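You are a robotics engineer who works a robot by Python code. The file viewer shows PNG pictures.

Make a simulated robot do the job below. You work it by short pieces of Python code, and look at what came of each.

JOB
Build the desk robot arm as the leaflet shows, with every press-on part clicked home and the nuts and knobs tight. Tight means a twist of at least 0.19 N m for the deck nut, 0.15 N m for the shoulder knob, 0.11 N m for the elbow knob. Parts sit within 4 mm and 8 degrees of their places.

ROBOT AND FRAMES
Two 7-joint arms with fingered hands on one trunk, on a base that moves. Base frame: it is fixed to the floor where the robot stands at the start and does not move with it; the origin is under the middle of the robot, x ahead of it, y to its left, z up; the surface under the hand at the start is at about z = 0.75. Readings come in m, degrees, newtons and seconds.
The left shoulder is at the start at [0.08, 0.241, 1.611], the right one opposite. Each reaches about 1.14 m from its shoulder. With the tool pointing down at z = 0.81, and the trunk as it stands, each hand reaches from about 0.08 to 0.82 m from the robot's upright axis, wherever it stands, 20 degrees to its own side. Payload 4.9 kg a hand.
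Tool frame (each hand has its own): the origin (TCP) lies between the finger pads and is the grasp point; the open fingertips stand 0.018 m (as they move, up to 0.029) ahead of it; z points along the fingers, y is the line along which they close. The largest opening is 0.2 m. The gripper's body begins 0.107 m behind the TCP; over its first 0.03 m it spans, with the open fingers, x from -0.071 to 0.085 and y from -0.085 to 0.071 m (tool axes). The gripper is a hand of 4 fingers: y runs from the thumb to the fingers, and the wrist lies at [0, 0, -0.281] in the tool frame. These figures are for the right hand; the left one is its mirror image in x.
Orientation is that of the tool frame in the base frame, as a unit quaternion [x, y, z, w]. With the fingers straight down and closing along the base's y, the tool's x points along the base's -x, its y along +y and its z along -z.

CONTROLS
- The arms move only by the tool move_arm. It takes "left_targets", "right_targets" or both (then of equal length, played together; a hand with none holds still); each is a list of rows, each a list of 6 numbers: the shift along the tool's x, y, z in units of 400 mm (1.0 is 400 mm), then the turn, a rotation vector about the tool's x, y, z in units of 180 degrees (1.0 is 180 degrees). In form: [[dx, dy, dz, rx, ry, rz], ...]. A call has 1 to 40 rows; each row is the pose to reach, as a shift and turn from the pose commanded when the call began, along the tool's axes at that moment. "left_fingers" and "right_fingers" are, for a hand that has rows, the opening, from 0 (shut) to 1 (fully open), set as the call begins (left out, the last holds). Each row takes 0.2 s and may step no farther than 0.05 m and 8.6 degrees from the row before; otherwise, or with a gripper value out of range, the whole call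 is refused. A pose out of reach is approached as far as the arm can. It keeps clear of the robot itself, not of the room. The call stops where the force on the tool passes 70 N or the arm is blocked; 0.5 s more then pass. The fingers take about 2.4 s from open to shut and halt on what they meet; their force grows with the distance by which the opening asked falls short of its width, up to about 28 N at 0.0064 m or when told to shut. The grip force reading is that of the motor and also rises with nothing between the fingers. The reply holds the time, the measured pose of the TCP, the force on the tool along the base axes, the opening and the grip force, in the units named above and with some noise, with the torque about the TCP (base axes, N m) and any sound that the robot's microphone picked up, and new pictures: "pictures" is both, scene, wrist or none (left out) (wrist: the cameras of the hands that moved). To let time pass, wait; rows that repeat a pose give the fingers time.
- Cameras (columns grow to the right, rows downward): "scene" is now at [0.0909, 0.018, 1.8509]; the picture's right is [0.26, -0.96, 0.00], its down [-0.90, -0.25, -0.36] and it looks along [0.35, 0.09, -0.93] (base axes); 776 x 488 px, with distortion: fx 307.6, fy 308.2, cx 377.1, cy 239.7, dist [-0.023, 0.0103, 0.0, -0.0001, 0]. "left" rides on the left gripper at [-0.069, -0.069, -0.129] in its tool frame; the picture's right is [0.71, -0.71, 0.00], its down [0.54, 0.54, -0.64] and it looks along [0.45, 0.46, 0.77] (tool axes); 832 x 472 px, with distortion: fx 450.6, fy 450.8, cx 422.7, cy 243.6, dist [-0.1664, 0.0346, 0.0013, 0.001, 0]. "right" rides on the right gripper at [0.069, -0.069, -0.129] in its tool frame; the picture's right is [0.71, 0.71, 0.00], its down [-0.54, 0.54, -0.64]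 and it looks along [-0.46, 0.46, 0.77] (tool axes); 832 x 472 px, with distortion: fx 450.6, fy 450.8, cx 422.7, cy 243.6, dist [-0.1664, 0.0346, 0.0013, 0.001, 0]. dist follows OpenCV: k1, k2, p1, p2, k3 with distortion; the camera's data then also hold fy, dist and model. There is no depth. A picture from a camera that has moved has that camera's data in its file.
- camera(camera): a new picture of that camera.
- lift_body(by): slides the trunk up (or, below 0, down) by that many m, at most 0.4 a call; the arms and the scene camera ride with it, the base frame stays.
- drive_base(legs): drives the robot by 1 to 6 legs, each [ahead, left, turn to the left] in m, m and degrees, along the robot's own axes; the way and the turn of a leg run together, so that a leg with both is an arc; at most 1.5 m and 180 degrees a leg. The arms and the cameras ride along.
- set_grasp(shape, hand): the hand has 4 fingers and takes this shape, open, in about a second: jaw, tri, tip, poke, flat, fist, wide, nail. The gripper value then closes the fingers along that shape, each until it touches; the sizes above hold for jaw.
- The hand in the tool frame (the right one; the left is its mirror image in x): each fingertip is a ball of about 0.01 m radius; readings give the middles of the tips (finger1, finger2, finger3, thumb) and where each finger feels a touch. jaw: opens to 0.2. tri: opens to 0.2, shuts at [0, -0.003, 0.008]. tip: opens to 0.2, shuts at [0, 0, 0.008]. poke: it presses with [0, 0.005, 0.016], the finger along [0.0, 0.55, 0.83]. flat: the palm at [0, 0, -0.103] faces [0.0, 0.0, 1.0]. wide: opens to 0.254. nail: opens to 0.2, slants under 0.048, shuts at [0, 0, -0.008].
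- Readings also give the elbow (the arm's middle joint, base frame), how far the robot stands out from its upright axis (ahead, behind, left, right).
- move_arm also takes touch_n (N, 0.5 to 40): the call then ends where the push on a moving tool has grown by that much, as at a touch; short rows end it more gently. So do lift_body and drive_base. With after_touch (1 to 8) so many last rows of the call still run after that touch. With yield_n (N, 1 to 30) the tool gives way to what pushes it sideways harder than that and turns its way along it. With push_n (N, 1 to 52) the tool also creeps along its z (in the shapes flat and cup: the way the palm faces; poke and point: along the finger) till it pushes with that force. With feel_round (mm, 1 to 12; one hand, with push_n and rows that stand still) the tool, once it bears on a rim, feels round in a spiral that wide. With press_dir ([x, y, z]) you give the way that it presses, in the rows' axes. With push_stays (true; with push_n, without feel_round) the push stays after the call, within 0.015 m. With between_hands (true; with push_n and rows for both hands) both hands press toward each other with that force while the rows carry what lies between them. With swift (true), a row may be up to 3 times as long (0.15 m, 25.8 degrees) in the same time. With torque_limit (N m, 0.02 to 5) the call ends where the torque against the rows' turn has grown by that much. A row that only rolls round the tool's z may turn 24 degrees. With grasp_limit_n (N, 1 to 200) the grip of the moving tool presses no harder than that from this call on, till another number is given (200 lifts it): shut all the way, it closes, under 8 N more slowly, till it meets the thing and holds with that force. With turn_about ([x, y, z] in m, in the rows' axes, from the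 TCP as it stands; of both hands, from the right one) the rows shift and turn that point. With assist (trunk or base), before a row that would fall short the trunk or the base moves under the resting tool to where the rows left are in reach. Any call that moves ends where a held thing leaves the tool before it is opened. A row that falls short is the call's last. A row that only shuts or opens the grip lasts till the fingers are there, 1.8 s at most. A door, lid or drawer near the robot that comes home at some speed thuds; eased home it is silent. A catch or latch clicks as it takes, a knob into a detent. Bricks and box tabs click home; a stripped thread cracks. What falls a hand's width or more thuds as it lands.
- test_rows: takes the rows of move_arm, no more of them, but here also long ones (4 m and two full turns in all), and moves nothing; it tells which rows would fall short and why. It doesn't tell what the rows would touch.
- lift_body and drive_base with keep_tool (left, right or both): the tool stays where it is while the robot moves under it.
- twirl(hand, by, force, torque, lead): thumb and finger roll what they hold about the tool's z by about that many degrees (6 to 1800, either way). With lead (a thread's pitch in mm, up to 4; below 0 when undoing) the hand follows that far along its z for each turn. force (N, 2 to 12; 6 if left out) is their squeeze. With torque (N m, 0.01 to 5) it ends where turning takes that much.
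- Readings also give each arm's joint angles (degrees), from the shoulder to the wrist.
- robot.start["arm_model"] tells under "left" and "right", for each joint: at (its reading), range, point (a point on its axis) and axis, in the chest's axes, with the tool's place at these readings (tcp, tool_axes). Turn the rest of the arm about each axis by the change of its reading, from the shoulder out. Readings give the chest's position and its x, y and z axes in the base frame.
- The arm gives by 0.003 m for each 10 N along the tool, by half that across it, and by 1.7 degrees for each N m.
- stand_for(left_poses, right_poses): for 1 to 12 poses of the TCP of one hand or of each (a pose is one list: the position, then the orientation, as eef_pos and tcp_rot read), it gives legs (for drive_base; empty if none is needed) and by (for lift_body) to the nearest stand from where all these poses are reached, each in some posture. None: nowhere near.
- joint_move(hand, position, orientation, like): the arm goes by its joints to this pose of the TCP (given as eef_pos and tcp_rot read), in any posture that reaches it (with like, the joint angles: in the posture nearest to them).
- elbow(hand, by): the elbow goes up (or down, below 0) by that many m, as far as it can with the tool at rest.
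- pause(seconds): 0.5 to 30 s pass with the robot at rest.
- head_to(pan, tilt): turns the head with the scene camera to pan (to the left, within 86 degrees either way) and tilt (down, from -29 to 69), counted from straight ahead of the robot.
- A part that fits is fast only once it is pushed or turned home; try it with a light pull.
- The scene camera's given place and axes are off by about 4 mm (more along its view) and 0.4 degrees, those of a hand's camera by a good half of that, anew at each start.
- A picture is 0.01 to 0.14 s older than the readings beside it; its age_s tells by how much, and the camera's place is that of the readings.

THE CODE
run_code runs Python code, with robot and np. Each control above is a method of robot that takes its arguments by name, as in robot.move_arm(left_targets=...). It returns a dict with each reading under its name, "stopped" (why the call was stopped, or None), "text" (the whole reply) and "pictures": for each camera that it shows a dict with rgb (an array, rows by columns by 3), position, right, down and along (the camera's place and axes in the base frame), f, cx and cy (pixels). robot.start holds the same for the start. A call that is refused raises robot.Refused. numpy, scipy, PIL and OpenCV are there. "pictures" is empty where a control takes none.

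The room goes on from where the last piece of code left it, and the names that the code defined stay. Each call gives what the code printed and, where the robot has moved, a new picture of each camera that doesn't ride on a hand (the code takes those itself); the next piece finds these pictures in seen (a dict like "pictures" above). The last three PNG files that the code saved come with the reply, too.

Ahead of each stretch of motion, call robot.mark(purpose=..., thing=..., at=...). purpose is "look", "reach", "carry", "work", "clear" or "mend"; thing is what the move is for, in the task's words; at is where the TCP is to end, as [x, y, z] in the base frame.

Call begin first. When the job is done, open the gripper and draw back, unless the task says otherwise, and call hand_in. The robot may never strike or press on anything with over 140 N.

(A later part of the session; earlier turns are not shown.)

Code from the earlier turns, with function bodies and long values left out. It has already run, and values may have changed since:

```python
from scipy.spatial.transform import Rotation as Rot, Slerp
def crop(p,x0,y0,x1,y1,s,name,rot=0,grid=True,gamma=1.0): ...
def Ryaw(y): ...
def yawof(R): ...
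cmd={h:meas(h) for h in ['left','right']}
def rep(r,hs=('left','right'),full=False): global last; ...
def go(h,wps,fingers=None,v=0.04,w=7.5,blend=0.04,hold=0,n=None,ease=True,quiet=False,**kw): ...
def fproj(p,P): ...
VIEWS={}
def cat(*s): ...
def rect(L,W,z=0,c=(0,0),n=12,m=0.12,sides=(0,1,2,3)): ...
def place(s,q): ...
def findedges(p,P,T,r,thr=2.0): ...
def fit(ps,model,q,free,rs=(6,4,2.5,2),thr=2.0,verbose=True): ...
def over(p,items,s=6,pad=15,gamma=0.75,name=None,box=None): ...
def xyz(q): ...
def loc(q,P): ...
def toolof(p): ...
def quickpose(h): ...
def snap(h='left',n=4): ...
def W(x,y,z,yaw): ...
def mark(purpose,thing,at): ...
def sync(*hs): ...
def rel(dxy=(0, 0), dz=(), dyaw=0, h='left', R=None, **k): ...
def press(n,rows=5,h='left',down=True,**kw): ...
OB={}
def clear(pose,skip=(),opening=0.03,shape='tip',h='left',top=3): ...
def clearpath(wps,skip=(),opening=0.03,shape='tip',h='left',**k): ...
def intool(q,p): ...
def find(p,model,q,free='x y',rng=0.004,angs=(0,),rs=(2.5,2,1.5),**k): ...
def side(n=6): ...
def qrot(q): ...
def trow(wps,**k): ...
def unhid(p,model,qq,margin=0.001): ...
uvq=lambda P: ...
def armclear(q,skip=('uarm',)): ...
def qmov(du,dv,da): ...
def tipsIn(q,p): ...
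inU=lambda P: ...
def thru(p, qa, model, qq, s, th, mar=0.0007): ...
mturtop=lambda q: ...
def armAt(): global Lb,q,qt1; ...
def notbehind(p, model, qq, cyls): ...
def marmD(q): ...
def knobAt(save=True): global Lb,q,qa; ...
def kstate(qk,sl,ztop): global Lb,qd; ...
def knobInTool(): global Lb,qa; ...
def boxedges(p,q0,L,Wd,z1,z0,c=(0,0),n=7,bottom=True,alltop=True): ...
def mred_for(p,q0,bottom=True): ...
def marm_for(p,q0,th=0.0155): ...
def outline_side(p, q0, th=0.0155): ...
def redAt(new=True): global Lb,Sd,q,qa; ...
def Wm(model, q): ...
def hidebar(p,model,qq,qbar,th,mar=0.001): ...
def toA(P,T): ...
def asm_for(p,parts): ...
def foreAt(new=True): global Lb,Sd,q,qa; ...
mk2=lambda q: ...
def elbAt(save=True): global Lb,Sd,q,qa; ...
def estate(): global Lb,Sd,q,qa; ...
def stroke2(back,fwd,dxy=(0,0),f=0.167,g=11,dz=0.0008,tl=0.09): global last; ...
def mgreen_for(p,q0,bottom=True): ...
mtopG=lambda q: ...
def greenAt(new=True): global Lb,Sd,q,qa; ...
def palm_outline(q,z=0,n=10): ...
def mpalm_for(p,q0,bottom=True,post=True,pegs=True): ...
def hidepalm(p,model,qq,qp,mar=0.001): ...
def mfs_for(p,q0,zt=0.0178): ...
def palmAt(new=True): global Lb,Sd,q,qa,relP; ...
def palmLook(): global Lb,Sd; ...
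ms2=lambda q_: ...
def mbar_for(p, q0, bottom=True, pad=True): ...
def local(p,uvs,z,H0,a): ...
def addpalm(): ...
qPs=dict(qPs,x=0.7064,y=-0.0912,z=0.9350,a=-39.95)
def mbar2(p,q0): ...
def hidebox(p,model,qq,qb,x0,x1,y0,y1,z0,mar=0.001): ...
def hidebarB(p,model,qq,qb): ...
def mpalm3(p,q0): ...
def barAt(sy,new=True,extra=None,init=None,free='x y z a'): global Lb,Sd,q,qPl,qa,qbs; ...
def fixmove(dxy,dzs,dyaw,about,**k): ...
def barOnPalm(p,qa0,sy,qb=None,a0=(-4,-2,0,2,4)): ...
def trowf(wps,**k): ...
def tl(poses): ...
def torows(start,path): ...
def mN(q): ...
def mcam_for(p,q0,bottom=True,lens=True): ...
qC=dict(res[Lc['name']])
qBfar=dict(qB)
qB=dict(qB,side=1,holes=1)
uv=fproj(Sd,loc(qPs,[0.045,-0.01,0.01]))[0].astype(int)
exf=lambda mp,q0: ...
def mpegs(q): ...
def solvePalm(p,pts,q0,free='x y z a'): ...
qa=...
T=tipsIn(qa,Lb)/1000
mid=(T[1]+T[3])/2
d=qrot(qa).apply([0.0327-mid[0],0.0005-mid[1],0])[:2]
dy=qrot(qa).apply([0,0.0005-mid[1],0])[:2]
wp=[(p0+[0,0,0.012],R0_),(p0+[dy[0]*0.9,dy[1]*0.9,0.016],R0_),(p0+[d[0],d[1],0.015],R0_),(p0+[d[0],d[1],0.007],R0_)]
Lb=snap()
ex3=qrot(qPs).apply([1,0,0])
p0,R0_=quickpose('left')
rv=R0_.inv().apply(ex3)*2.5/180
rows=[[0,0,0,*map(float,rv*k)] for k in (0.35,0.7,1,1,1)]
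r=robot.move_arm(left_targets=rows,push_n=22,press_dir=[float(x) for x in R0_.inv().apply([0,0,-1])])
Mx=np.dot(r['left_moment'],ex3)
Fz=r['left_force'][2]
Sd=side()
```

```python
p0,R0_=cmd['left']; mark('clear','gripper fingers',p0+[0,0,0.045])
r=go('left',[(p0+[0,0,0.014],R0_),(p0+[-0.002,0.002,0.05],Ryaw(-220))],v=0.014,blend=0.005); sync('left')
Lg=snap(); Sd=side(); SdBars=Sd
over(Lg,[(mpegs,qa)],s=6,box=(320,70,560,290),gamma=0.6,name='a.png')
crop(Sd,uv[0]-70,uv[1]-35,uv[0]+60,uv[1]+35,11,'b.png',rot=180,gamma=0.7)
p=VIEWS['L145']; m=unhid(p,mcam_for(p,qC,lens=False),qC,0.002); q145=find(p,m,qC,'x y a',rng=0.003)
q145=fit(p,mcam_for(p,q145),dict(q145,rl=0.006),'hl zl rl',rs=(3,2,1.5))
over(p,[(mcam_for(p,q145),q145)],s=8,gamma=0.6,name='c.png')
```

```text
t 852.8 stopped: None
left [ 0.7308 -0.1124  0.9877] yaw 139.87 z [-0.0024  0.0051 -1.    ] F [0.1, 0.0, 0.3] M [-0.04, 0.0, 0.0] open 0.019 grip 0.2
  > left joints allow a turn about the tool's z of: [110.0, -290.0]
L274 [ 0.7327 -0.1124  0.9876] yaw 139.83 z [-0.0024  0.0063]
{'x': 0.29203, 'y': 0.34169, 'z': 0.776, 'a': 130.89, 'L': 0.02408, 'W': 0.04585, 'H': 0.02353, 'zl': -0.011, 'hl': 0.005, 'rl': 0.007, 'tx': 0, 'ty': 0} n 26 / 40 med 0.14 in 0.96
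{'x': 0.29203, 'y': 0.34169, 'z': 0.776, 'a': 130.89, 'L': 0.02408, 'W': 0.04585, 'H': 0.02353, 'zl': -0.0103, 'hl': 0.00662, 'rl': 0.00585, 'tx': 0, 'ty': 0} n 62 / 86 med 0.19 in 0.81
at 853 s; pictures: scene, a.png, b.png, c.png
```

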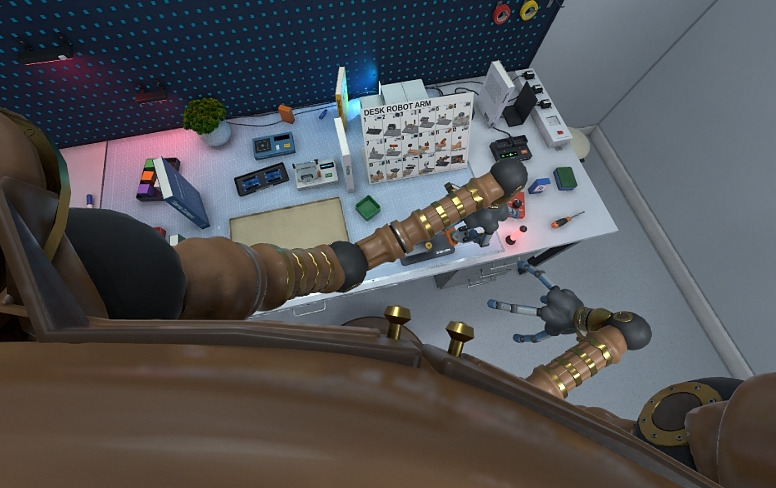

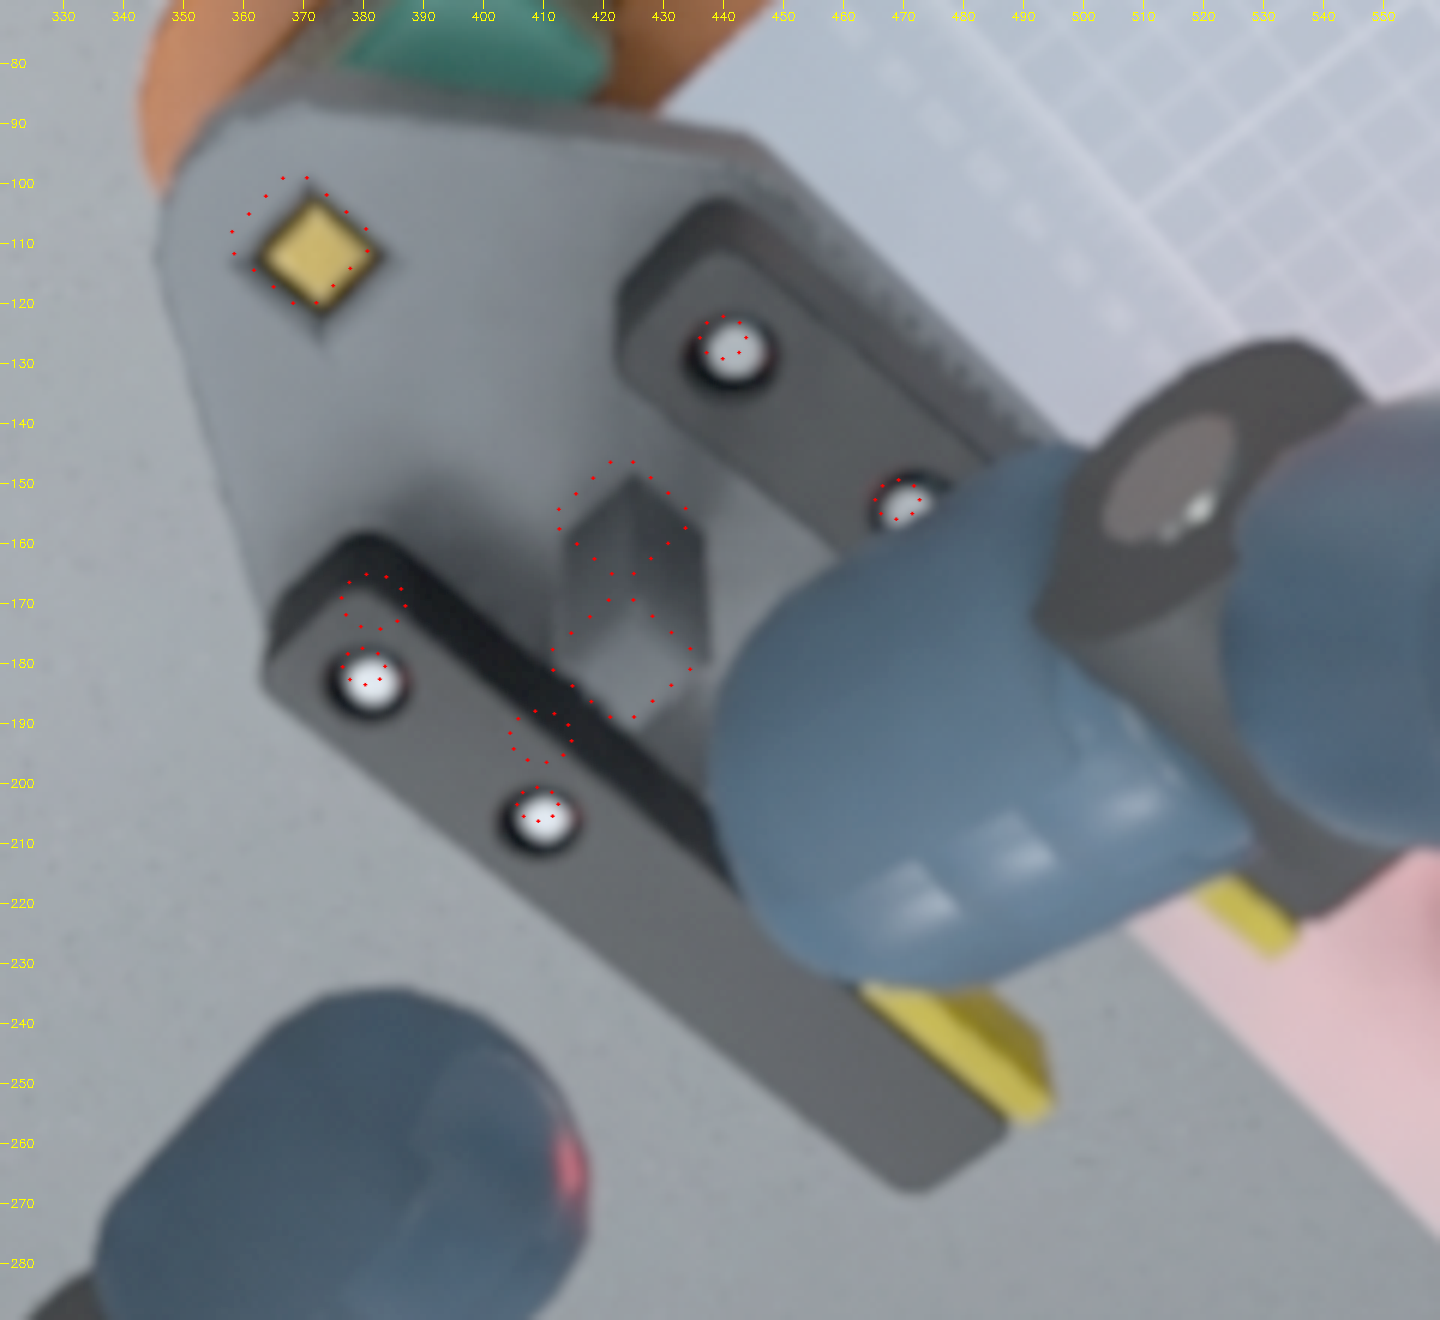

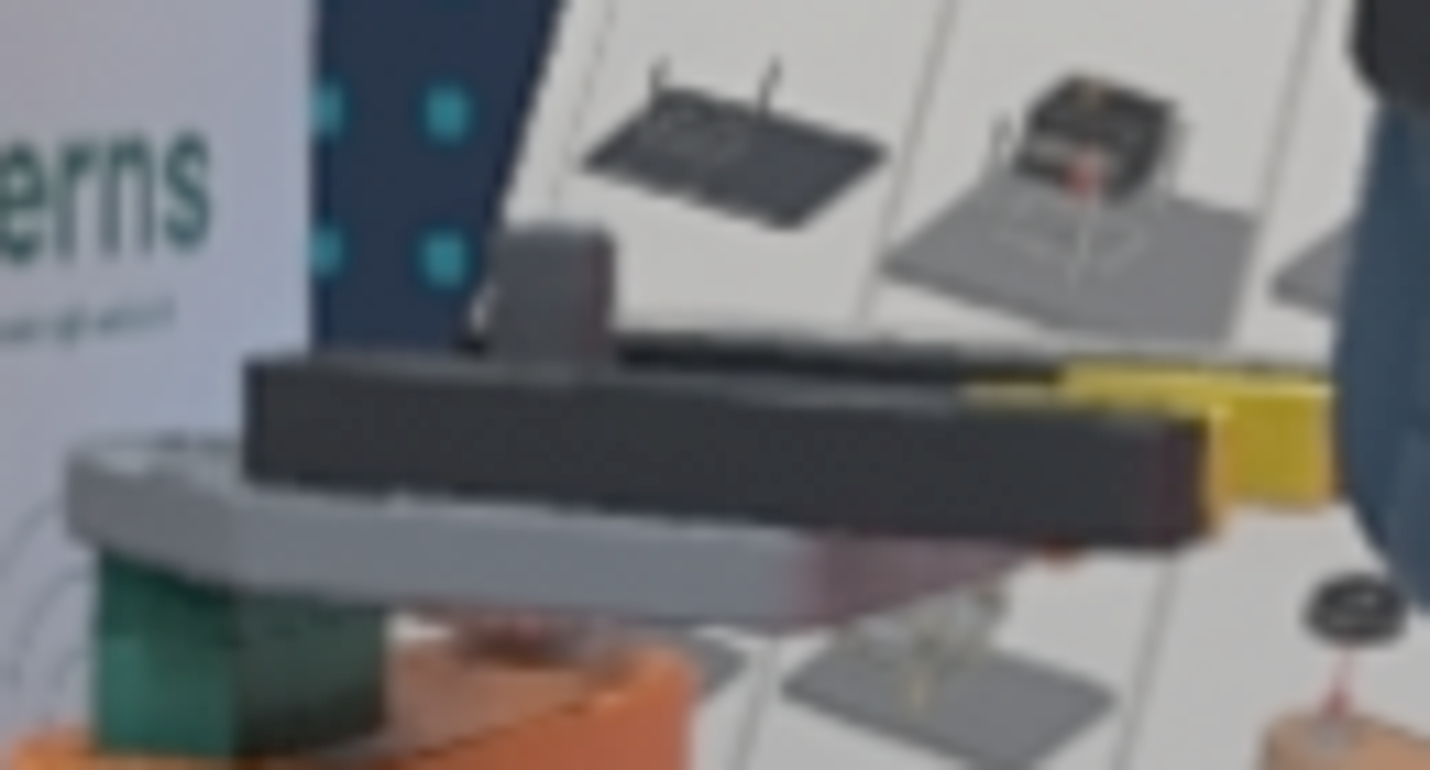

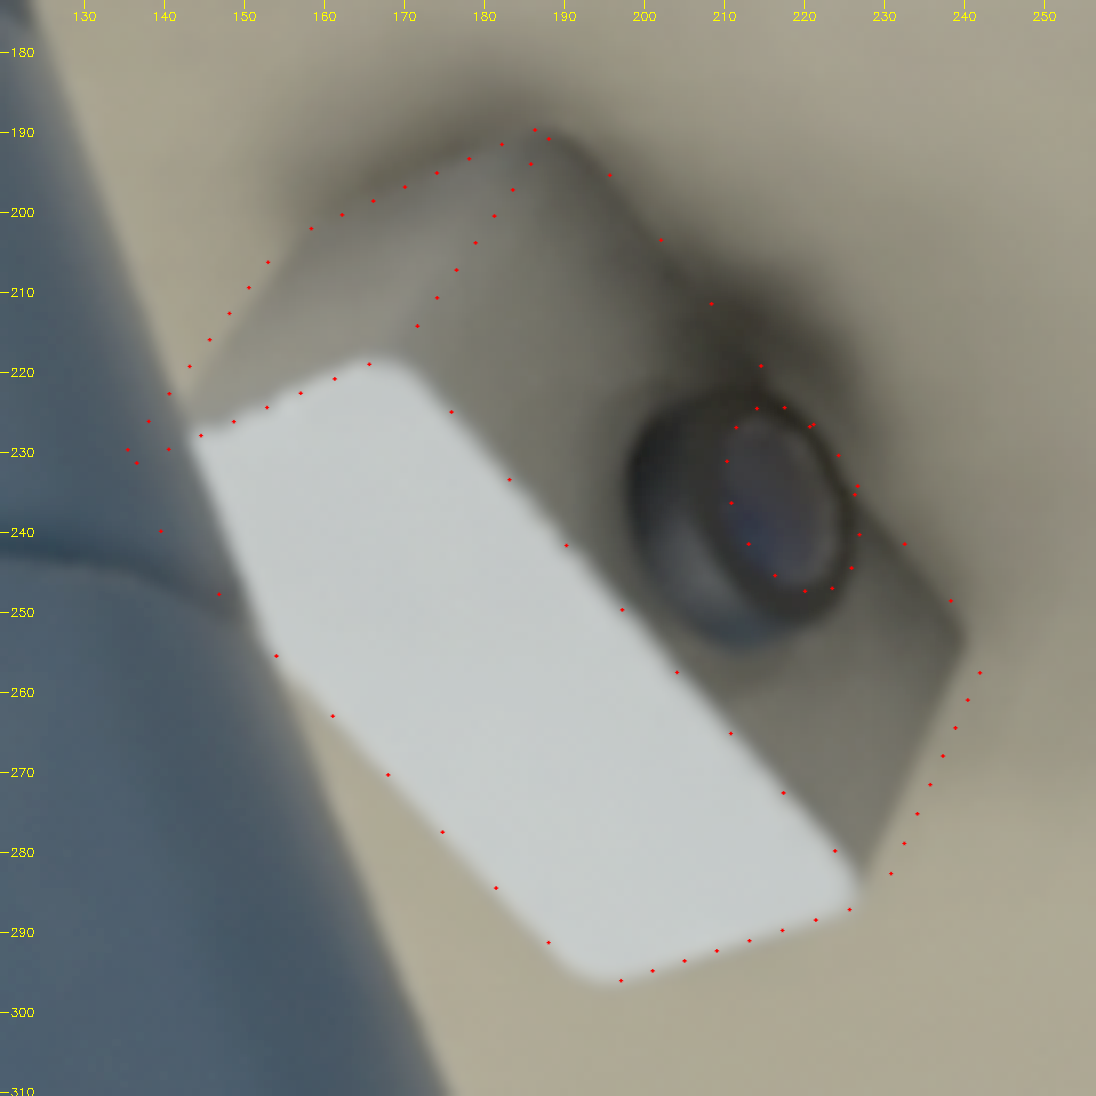

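```python
qg=solvePalm(Lg,[((0,0,-0.0005),(372.5,112.0)),((0.0237,0.0188,0.0095),(441.8,127.8)),((0.0237,-0.0188,0.0095),(381.3,183.0)),((0.0417,-0.0188,0.0095),(410.0,205.8)),((0.0284,0.004,0),(425.0,148.3))],qPs,'x y a')
barsIn={}
for sy,qb in ((1,qBfar),(-1,qB)):
    best=None
    for da in (-3,-1.5,0,1.5,3):
        M=loc(qg,[0.0327,sy*0.0188,0.009])[0]; a=qg['a']+da; H=M-0.009*np.array([np.cos(np.radians(a)),np.sin(np.radians(a)),0]); q0=dict(qb,x=H[0],y=H[1],z=H[2],a=a,tx=0,ty=0,holes=0)
        mb=unhid(Lg,mbar2(Lg,q0),q0,0.003); qq=fit(Lg,mb,q0,'x y a',rs=(2,1.5),verbose=False)
        P,T=place(mb(qq),qq); e,n,ok=findedges(Lg,P,T,1.5,2.0); sc=(abs(((fproj(Lg,P)-e)*n).sum(1)[ok])<0.7).sum()
        if best is None or sc>best[0]: best=(sc,qq,mb,len(P))
    sc,qq,mb,N=best; barsIn[sy]=(qq,mb); print(sy,qrot(qg).inv().apply(loc(qq,[[0,0,0],[0.018,0,0],[0.07,0,0]])-xyz(qg))[:,:2]*1000,'angle %.2f'%(qq['a']-qg['a']),sc,N)
over(Lg,[(barsIn[1][1],barsIn[1][0]),(barsIn[-1][1],barsIn[-1][0])],s=6,box=(320,70,560,290),gamma=0.6,name='a.png')
OB['barN']=np.array([[*loc(qPs,[x,-0.0188,0])[0][:2],0.009,0.9445] for x in np.linspace(0.022,0.092,10)])
qC.update(hl=0.006,zl=-0.010,rl=0.0072)
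Pc=loc(qC,[0.003,0,0])[0]; yc=qC['a']-360
print(clear(W(Pc[0],Pc[1],0.776,yc),opening=0.06,shape='jaw'))
wp=[W(0.62,0.0,0.995,-222),W(0.38,0.255,0.91,-228),W(Pc[0],Pc[1],0.85,yc),W(Pc[0],Pc[1],0.812,yc)]
print(clearpath(wp,opening=0.2,shape='jaw'),clearpath(wp,opening=0.06,shape='jaw')); print(trow(wp+[W(Pc[0],Pc[1],0.776,yc)]))
```

```text
[0.7079, -0.0926, 0.935, -40.4487] [-0.6 -0.3  0.2  1.1  0.4 -0.2  0.2  0.  -0.2 -0.7]
1 [[23.3658 18.3129]
 [41.349  19.0899]
 [93.3005 21.3345]] angle 2.47 14 29
-1 [[ 23.5137 -19.5738]
 [ 41.5137 -19.5977]
 [ 93.5137 -19.6665]] angle -0.08 43 51
[(4, 'rim'), (6, 'cam'), (151, 'greenbook')]
[(18, 'post'), (27, 'barF'), (29, 'barN'), (30, 'pegs')] [(15, 'post'), (21, 'cam'), (26, 'barF'), (26, 'barN')]
(21, 'every row is in reach')
at 853 s; pictures: scene, a.png
```

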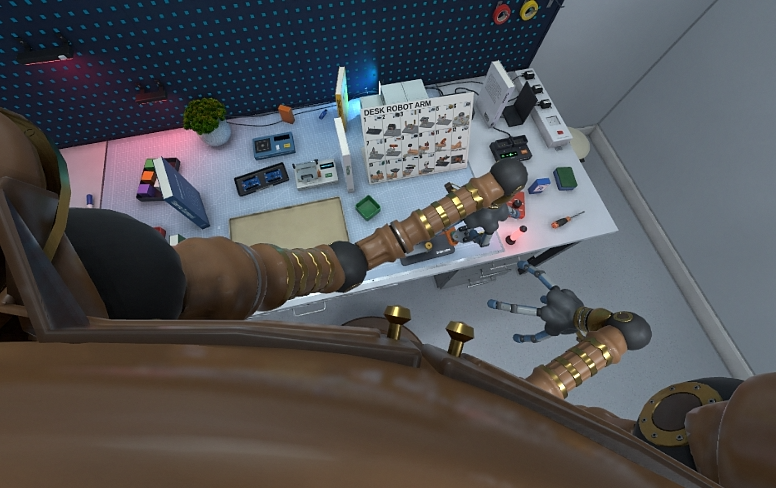

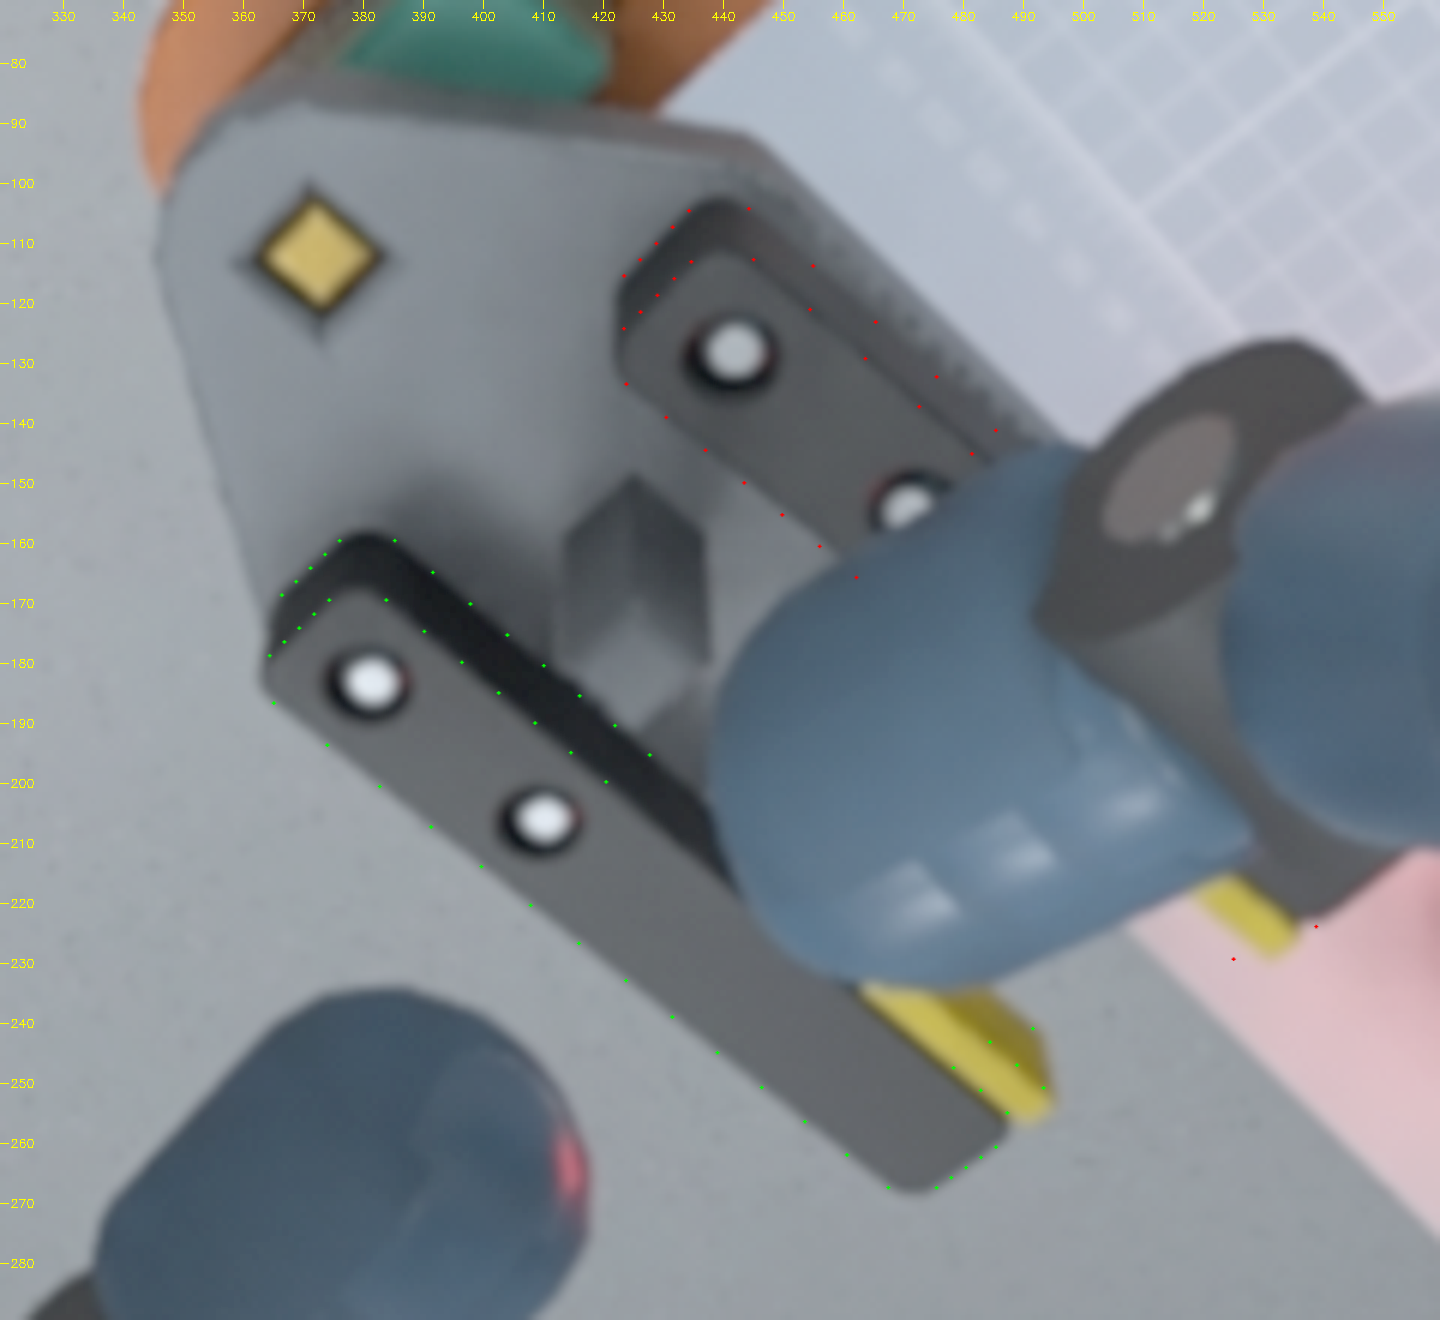

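```python
mark('reach','camera',[Pc[0],Pc[1],0.777])
r=robot.set_grasp(shape='jaw',hand='left'); rep(r,['left'])
t_=trow(wp); assert 'every row' in t_[1]
r=go('left',wp,fingers=0.29,grasp_limit_n=200); print(r['left_fingertips'])
Lh=snap(); m=unhid(Lh,mcam_for(Lh,qC),qC,0.002); qc=find(Lh,m,qC,'x y a',rng=0.004); print(tipsIn(qc,Lh),qc['a']-yawof(toolof(Lh)[1]))
over(Lh,[(m,qc)],s=4,box=(280,40,600,330),gamma=0.7,name='a.png')
```

```text
t 853.7 stopped: None
left [ 0.7306 -0.1124  0.9874] yaw 139.87 z [-0.0036  0.0077 -1.    ] F [-0.2, 0.9, -0.5] M [0.04, 0.01, 0.01] open 0.1936 grip 0.1
t 858.7 stopped: None
left [0.2856 0.3475 0.8131] yaw 130.61 z [-0.0036  0.0017 -1.    ] F [0.4, 0.0, 0.3] M [-0.01, 0.0, 0.0] open 0.0581 grip 0.0
  > left joints allow a turn about the tool's z of: [70.0, -150.0]
[[-0.0376, -0.0007, 0.0089], [0.0005, 0.0392, 0.008], [0.0388, -0.0002, 0.0079], [0.0, -0.0383, 0.0075]]
L275 [0.2863 0.3489 0.8135] yaw 130.48 z [-0.0017  0.0016]
{'x': 0.29226, 'y': 0.34266, 'z': 0.776, 'a': 131.6, 'L': 0.02408, 'W': 0.04585, 'H': 0.02353, 'zl': -0.01, 'hl': 0.006, 'rl': 0.0072, 'tx': 0, 'ty': 0} n 42 / 68 med 0.31 in 0.79
[[ 45.8  -1.4  28.6]
 [  8.5  39.3  29.5]
 [-30.6   0.6  29.5]
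 [  7.5 -38.2  29.9]] 1.118259838663505
at 859 s; pictures: scene, a.png
```

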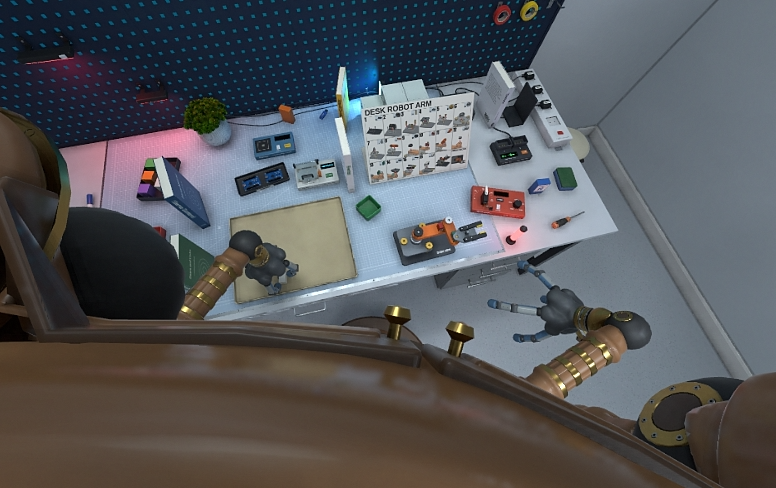

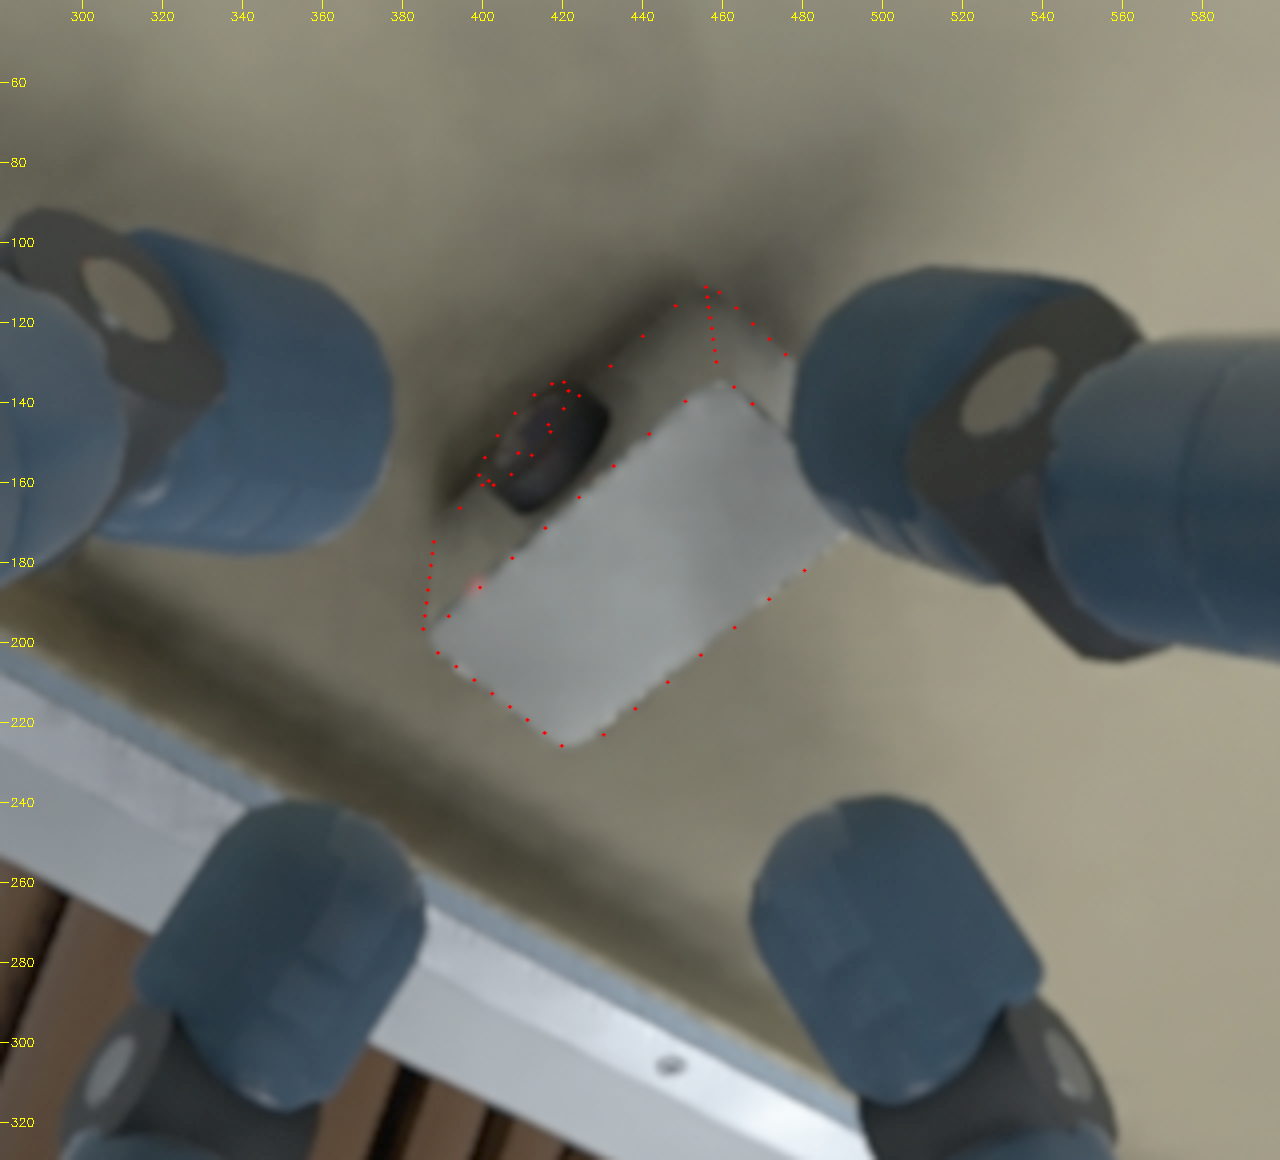

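```python
d=qrot(qc).apply([-0.0052,-0.0002,0])[:2]
p0,R0_=cmd['left']; Rn=Rot.from_euler('z',0.9,degrees=True)*R0_
r=go('left',[(np.array([p0[0]+d[0],p0[1]+d[1],0.798]),Rn),(np.array([p0[0]+d[0],p0[1]+d[1],0.7765]),Rn)],v=0.009,blend=0.004)
print(r['left_touch'])
Lh=snap(); m=unhid(Lh,mcam_for(Lh,qc),qc,0.002); qc2=find(Lh,m,qc,'x y a',rng=0.003); print(tipsIn(qc2,Lh),qc2['a']-yawof(toolof(Lh)[1]))
over(Lh,[(m,qc2)],s=4,box=(280,80,600,370),gamma=0.7,name='a.png')
```

```text
t 860.4 stopped: None
left [0.2888 0.3431 0.7767] yaw 131.48 z [-0.0008 -0.0018 -1.    ] F [0.4, 0.4, 0.1] M [0.01, 0.02, -0.04] open 0.0581 grip 0.1
  > left joints allow a turn about the tool's z of: [80.0, -150.0]
Traceback (most recent call last):
  File "code401", line 4, in <module>
    print(r['left_touch'])
          ~^^^^^^^^^^^^^^
KeyError: 'left_touch'
at 860 s; pictures: scene
```

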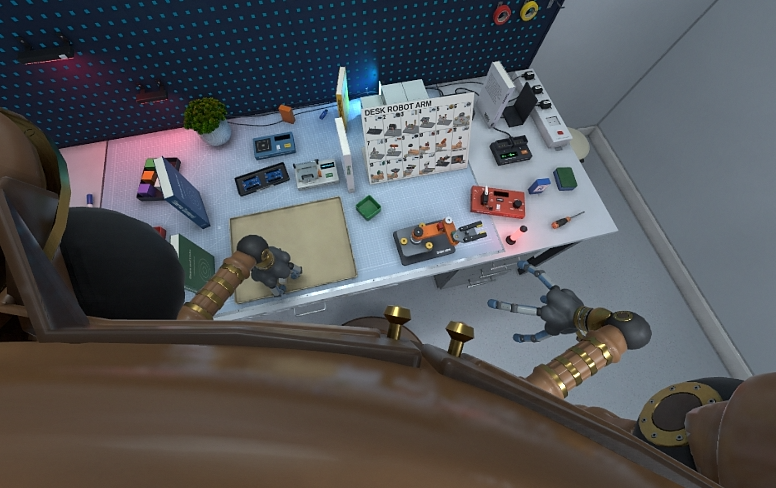

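```python
Lh=snap(); m=unhid(Lh,mcam_for(Lh,qc),qc,0.002); qc2=find(Lh,m,qc,'x y a',rng=0.003); print(tipsIn(qc2,Lh),qc2['a']-yawof(toolof(Lh)[1]))
qc3=fit(Lh,m,qc2,'x y a L W H',rs=(2.5,2,1.5))
over(Lh,[(m,qc2)],s=4,box=(280,80,600,370),gamma=0.7,name='a.png')
```

```text
L276 [0.2905 0.3433 0.7778] yaw 131.50 z [-0.0022 -0.0023]
{'x': 0.29291, 'y': 0.34162, 'z': 0.776, 'a': 133.11, 'L': 0.02408, 'W': 0.04585, 'H': 0.02353, 'zl': -0.01, 'hl': 0.006, 'rl': 0.0072, 'tx': 0, 'ty': 0} n 47 / 78 med 0.49 in 0.72
[[ 40.   -1.4  -7.1]
 [  3.1  39.5  -6. ]
 [-36.3   1.2  -6.1]
 [  1.4 -38.   -5.8]] 1.6112375878752232
{'x': 0.2929, 'y': 0.34205, 'z': 0.776, 'a': 130.61, 'L': 0.02323, 'W': 0.04484, 'H': 0.02486, 'zl': -0.01, 'hl': 0.006, 'rl': 0.0072, 'tx': 0, 'ty': 0} n 56 / 78 med 0.21 in 0.73
at 860 s; pictures: a.png
```

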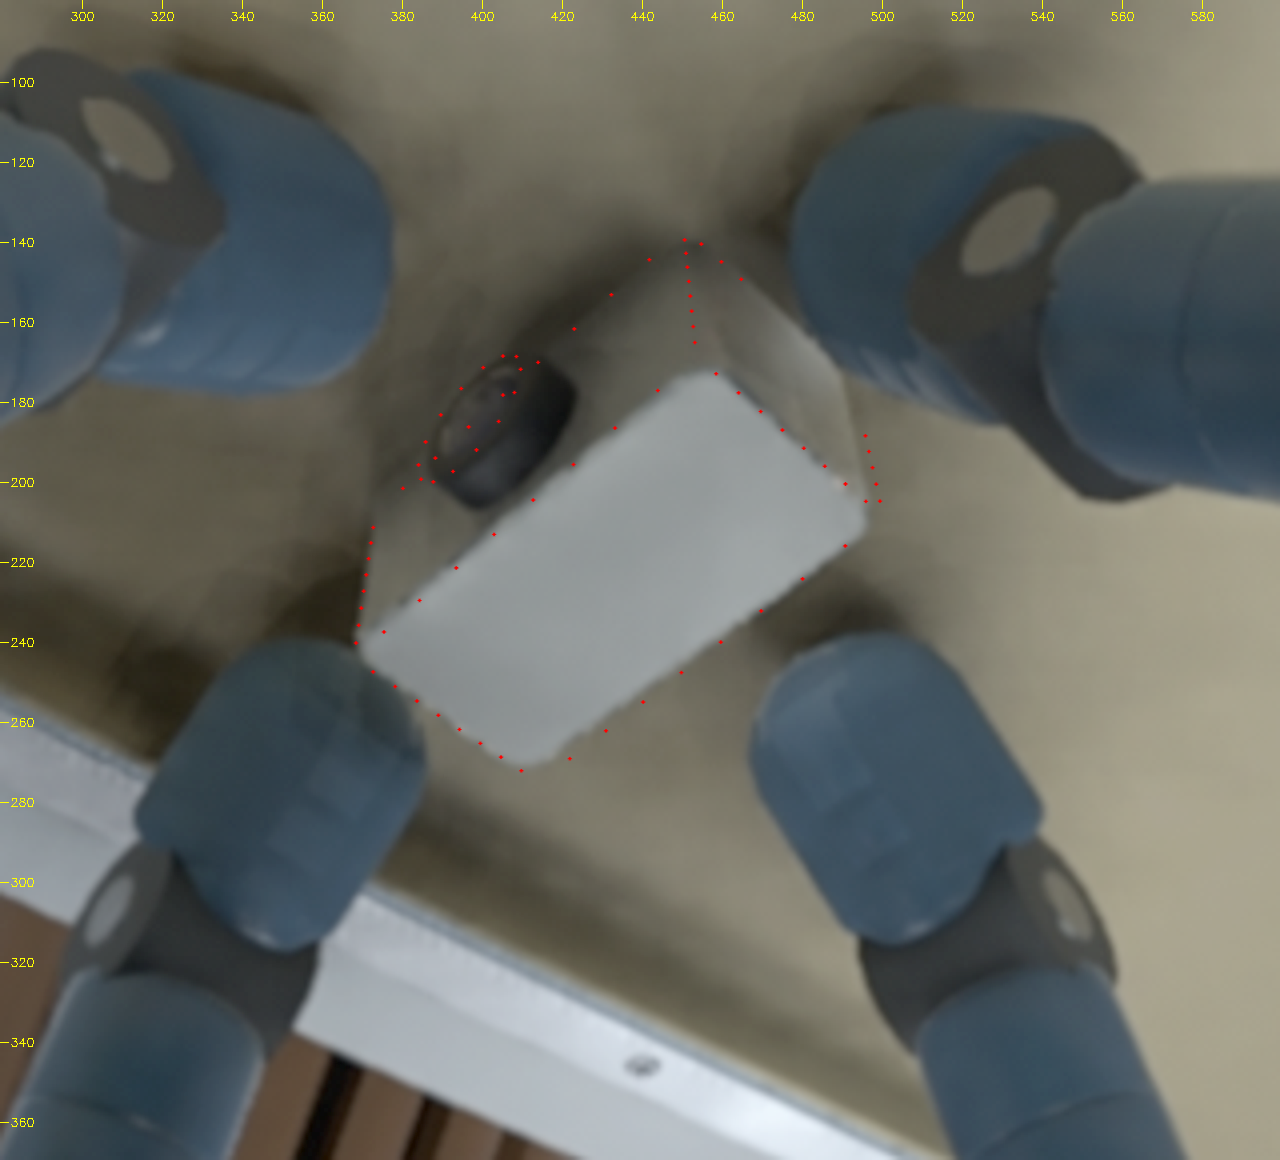

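```python
r=rel((0,0),[-0.0022],dyaw=-0.5,v=0.004,quiet=True)
r=robot.move_arm(left_targets=[[0]*6],left_fingers=0.0,grasp_limit_n=9); rep(r,['left'])
r=robot.pause(seconds=0.6); rep(r,['left']); print(r['left_fingertips'])
Lh=snap(); m=unhid(Lh,mcam_for(Lh,qc3),qc3,0.002); qc4=find(Lh,m,qc3,'x y a',rng=0.003); print(tipsIn(qc4,Lh),qc4['a']-yawof(toolof(Lh)[1]))
over(Lh,[(m,qc4)],s=4,box=(280,80,600,370),gamma=0.7,name='a.png')
```

```text
t 862.3 stopped: None
left [0.2891 0.3429 0.776 ] yaw 131.07 z [-0.0035 -0.0028 -1.    ] F [-0.6, -0.2, 2.7] M [0.0, 0.0, 0.01] open 0.0365 grip 4.5
  > left_mean force: [-0.31, 0.23, 0.51]
  > left_touch: [[-0.0151, -0.0006, 0.009], [-0.0001, 0.0235, 0.0083], [0.0139, 0.0006, 0.0098], -]
  > right_mean force: [0.16, 0.04, 0.05]
  > left joints allow a turn about the tool's z of: [80.0, -150.0]
t 862.9 stopped: None
left [0.289  0.3431 0.7754] yaw 131.07 z [-0.0035 -0.0028 -1.    ] F [0.1, -0.2, 0.1] M [-0.01, 0.03, -0.04] open 0.0366 grip 9.2
  > left_mean force: [-0.14, -0.08, 0.4]
  > left_touch: [[-0.0154, 0.0007, 0.0081], [0.0003, 0.0223, 0.008], [0.0145, -0.0003, 0.0076], [0.0001, -0.0246, 0.0074]]
  > right_mean force: [0.02, -0.05, 0.2]
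[[-0.0241, -0.0004, 0.008], [0.0004, 0.0299, 0.0075], [0.021, -0.0004, 0.0078], [-0.0002, -0.0307, 0.008]]
L277 [0.2913 0.3432 0.7768] yaw 130.90 z [-0.0032 -0.0042]
{'x': 0.29295, 'y': 0.33956, 'z': 0.776, 'a': 131.46, 'L': 0.02323, 'W': 0.04484, 'H': 0.02486, 'zl': -0.01, 'hl': 0.006, 'rl': 0.0072, 'tx': 0, 'ty': 0} n 33 / 52 med 0.24 in 0.82
[[ 27.5  -2.1  -7.2]
 [  3.3  28.4  -6.5]
 [-17.6  -1.6  -6.9]
 [  3.3 -32.2  -7.3]] 0.558531114464671
at 863 s; pictures: scene, a.png
```

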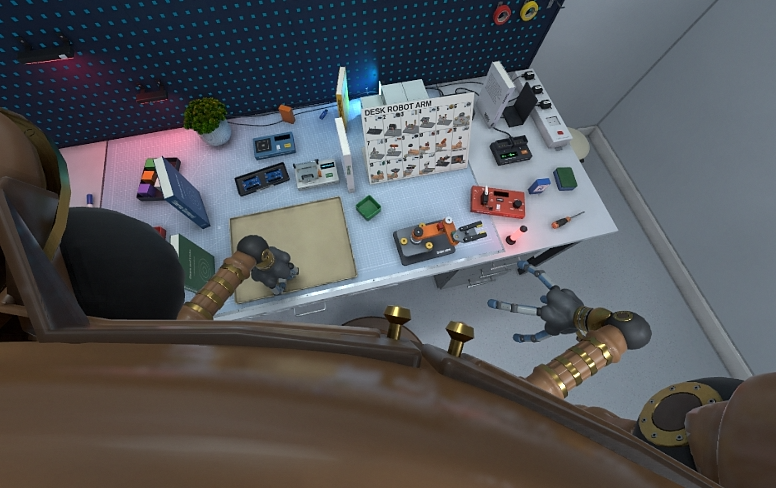

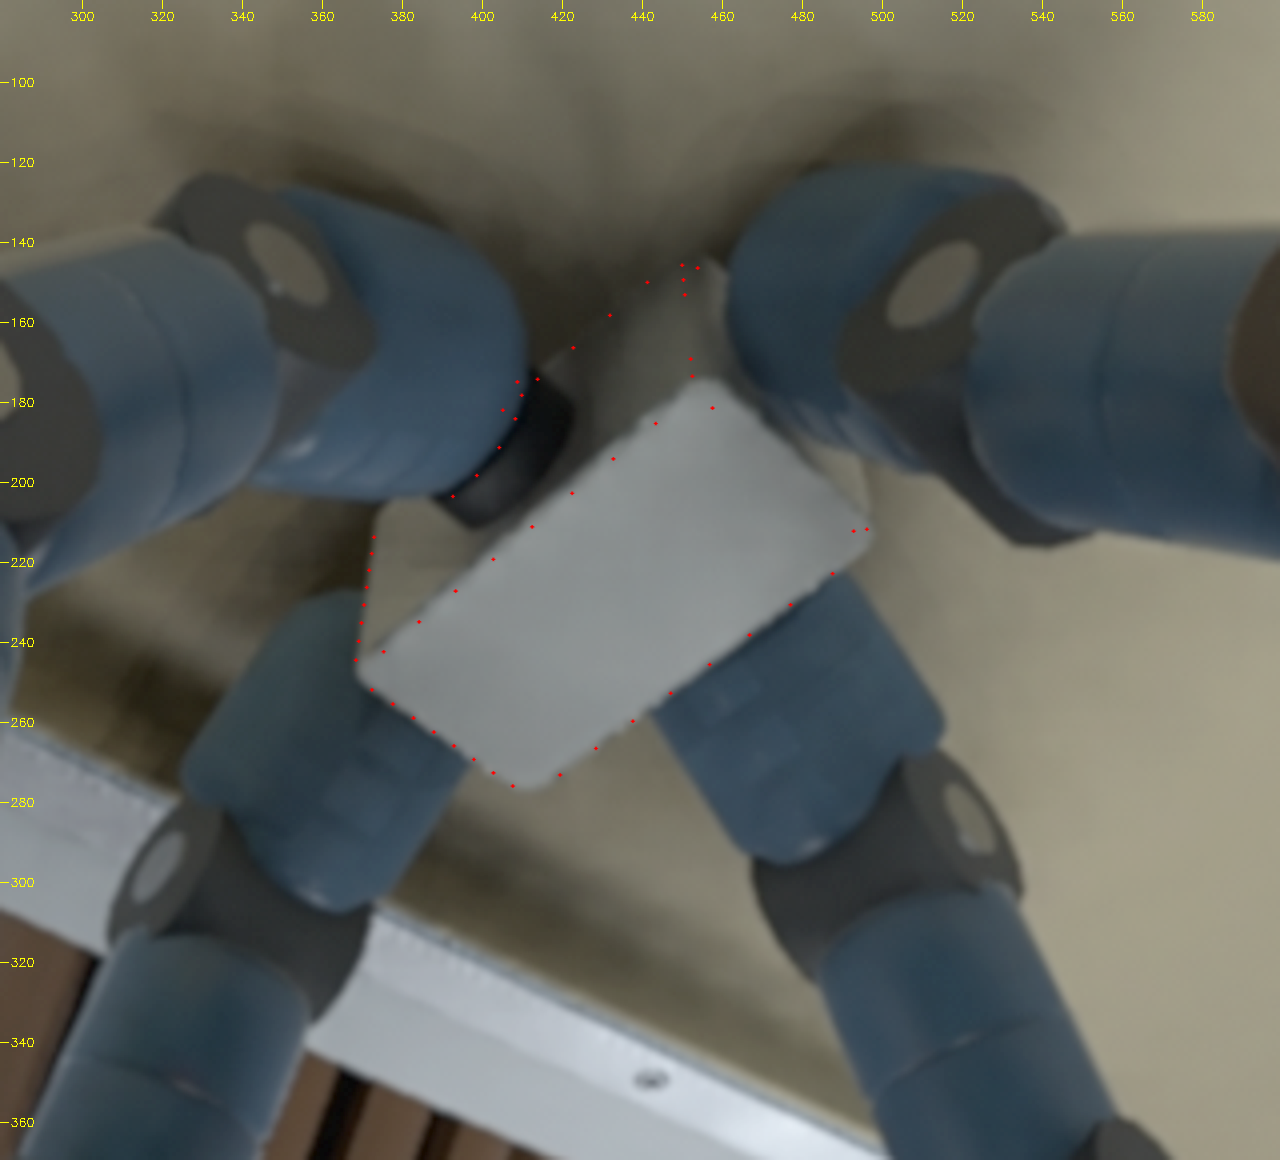

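```python
sync('left'); mark('carry','camera',[0.733,-0.114,0.97])
r=rel((0.003,0.003),[0.03],v=0.012); print(r['left_touch'])
Li=snap(); t,Rt=toolof(Li)
qC2=dict(qC,L=0.024,W=0.046,H=0.0235); P=t+Rt.apply([0.0025,-0.0005,0.002]); qh=dict(qC2,x=P[0],y=P[1],z=P[2],a=yawof(Rt))
def mtop(q): return cat(rect(q['L'],q['W'],0,(0,0),10,0.12))
best=None
for dx in (-0.001,0,0.001):
  for dy in (-0.001,0,0.001):
    q_=fit(Li,mtop,dict(qh,x=qh['x']+dx,y=qh['y']+dy),'x y z a',rs=(4,3,2),verbose=False)
    P,T=place(mtop(q_),q_); e,n,ok=findedges(Li,P,T,1.5,2.0); sc=(abs(((fproj(Li,P)-e)*n).sum(1)[ok])<0.6).sum()
    if best is None or sc>best[0]: best=(sc,q_)
qh=best[1]; print(best[0],intool(qh,Li)*1000,qh['a']-yawof(Rt))
m=unhid(Li,mcam_for(Li,qh,lens=False),qh,0.002)
q_=fit(Li,m,qh,'x y a L W H tx ty',rs=(2.5,2,1.5)); print(intool(q_,Li)*1000)
over(Li,[(mtop,qh),(m,q_)],s=7,box=(340,120,530,300),gamma=0.7,name='a.png')
```

```text
t 864.4 stopped: None
left [0.2924 0.3464 0.8058] yaw 131.07 z [-0.0035 -0.0028 -1.    ] F [-0.5, 0.1, -0.3] M [0.0, -0.02, 0.0] open 0.0372 grip 9.0
  > left_touch: [[-0.0151, -0.0001, 0.0073], [0.0003, 0.0231, 0.0083], [0.0132, 0.0004, 0.0082], [0.0001, -0.0227, 0.0079]]
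  > left joints allow a turn about the tool's z of: [70.0, -150.0]
[[-0.0151, -0.0001, 0.0073], [0.0003, 0.0231, 0.0083], [0.0132, 0.0004, 0.0082], [0.0001, -0.0227, 0.0079]]
L278 [0.2947 0.3468 0.8066] yaw 131.01 z [-0.0013 -0.0031]
34 [ 2.5685 -0.3889 -0.6617] -0.5443084208176856
{'x': 0.29686, 'y': 0.34521, 'z': 0.80727, 'a': 127.52, 'L': 0.02501, 'W': 0.04421, 'H': 0.01903, 'zl': -0.01, 'hl': 0.006, 'rl': 0.0072, 'tx': 0.64, 'ty': 5.81} n 35 / 47 med 0.17 in 0.94
[ 2.5844 -0.578  -0.6623]
at 864 s; pictures: scene, a.png
```

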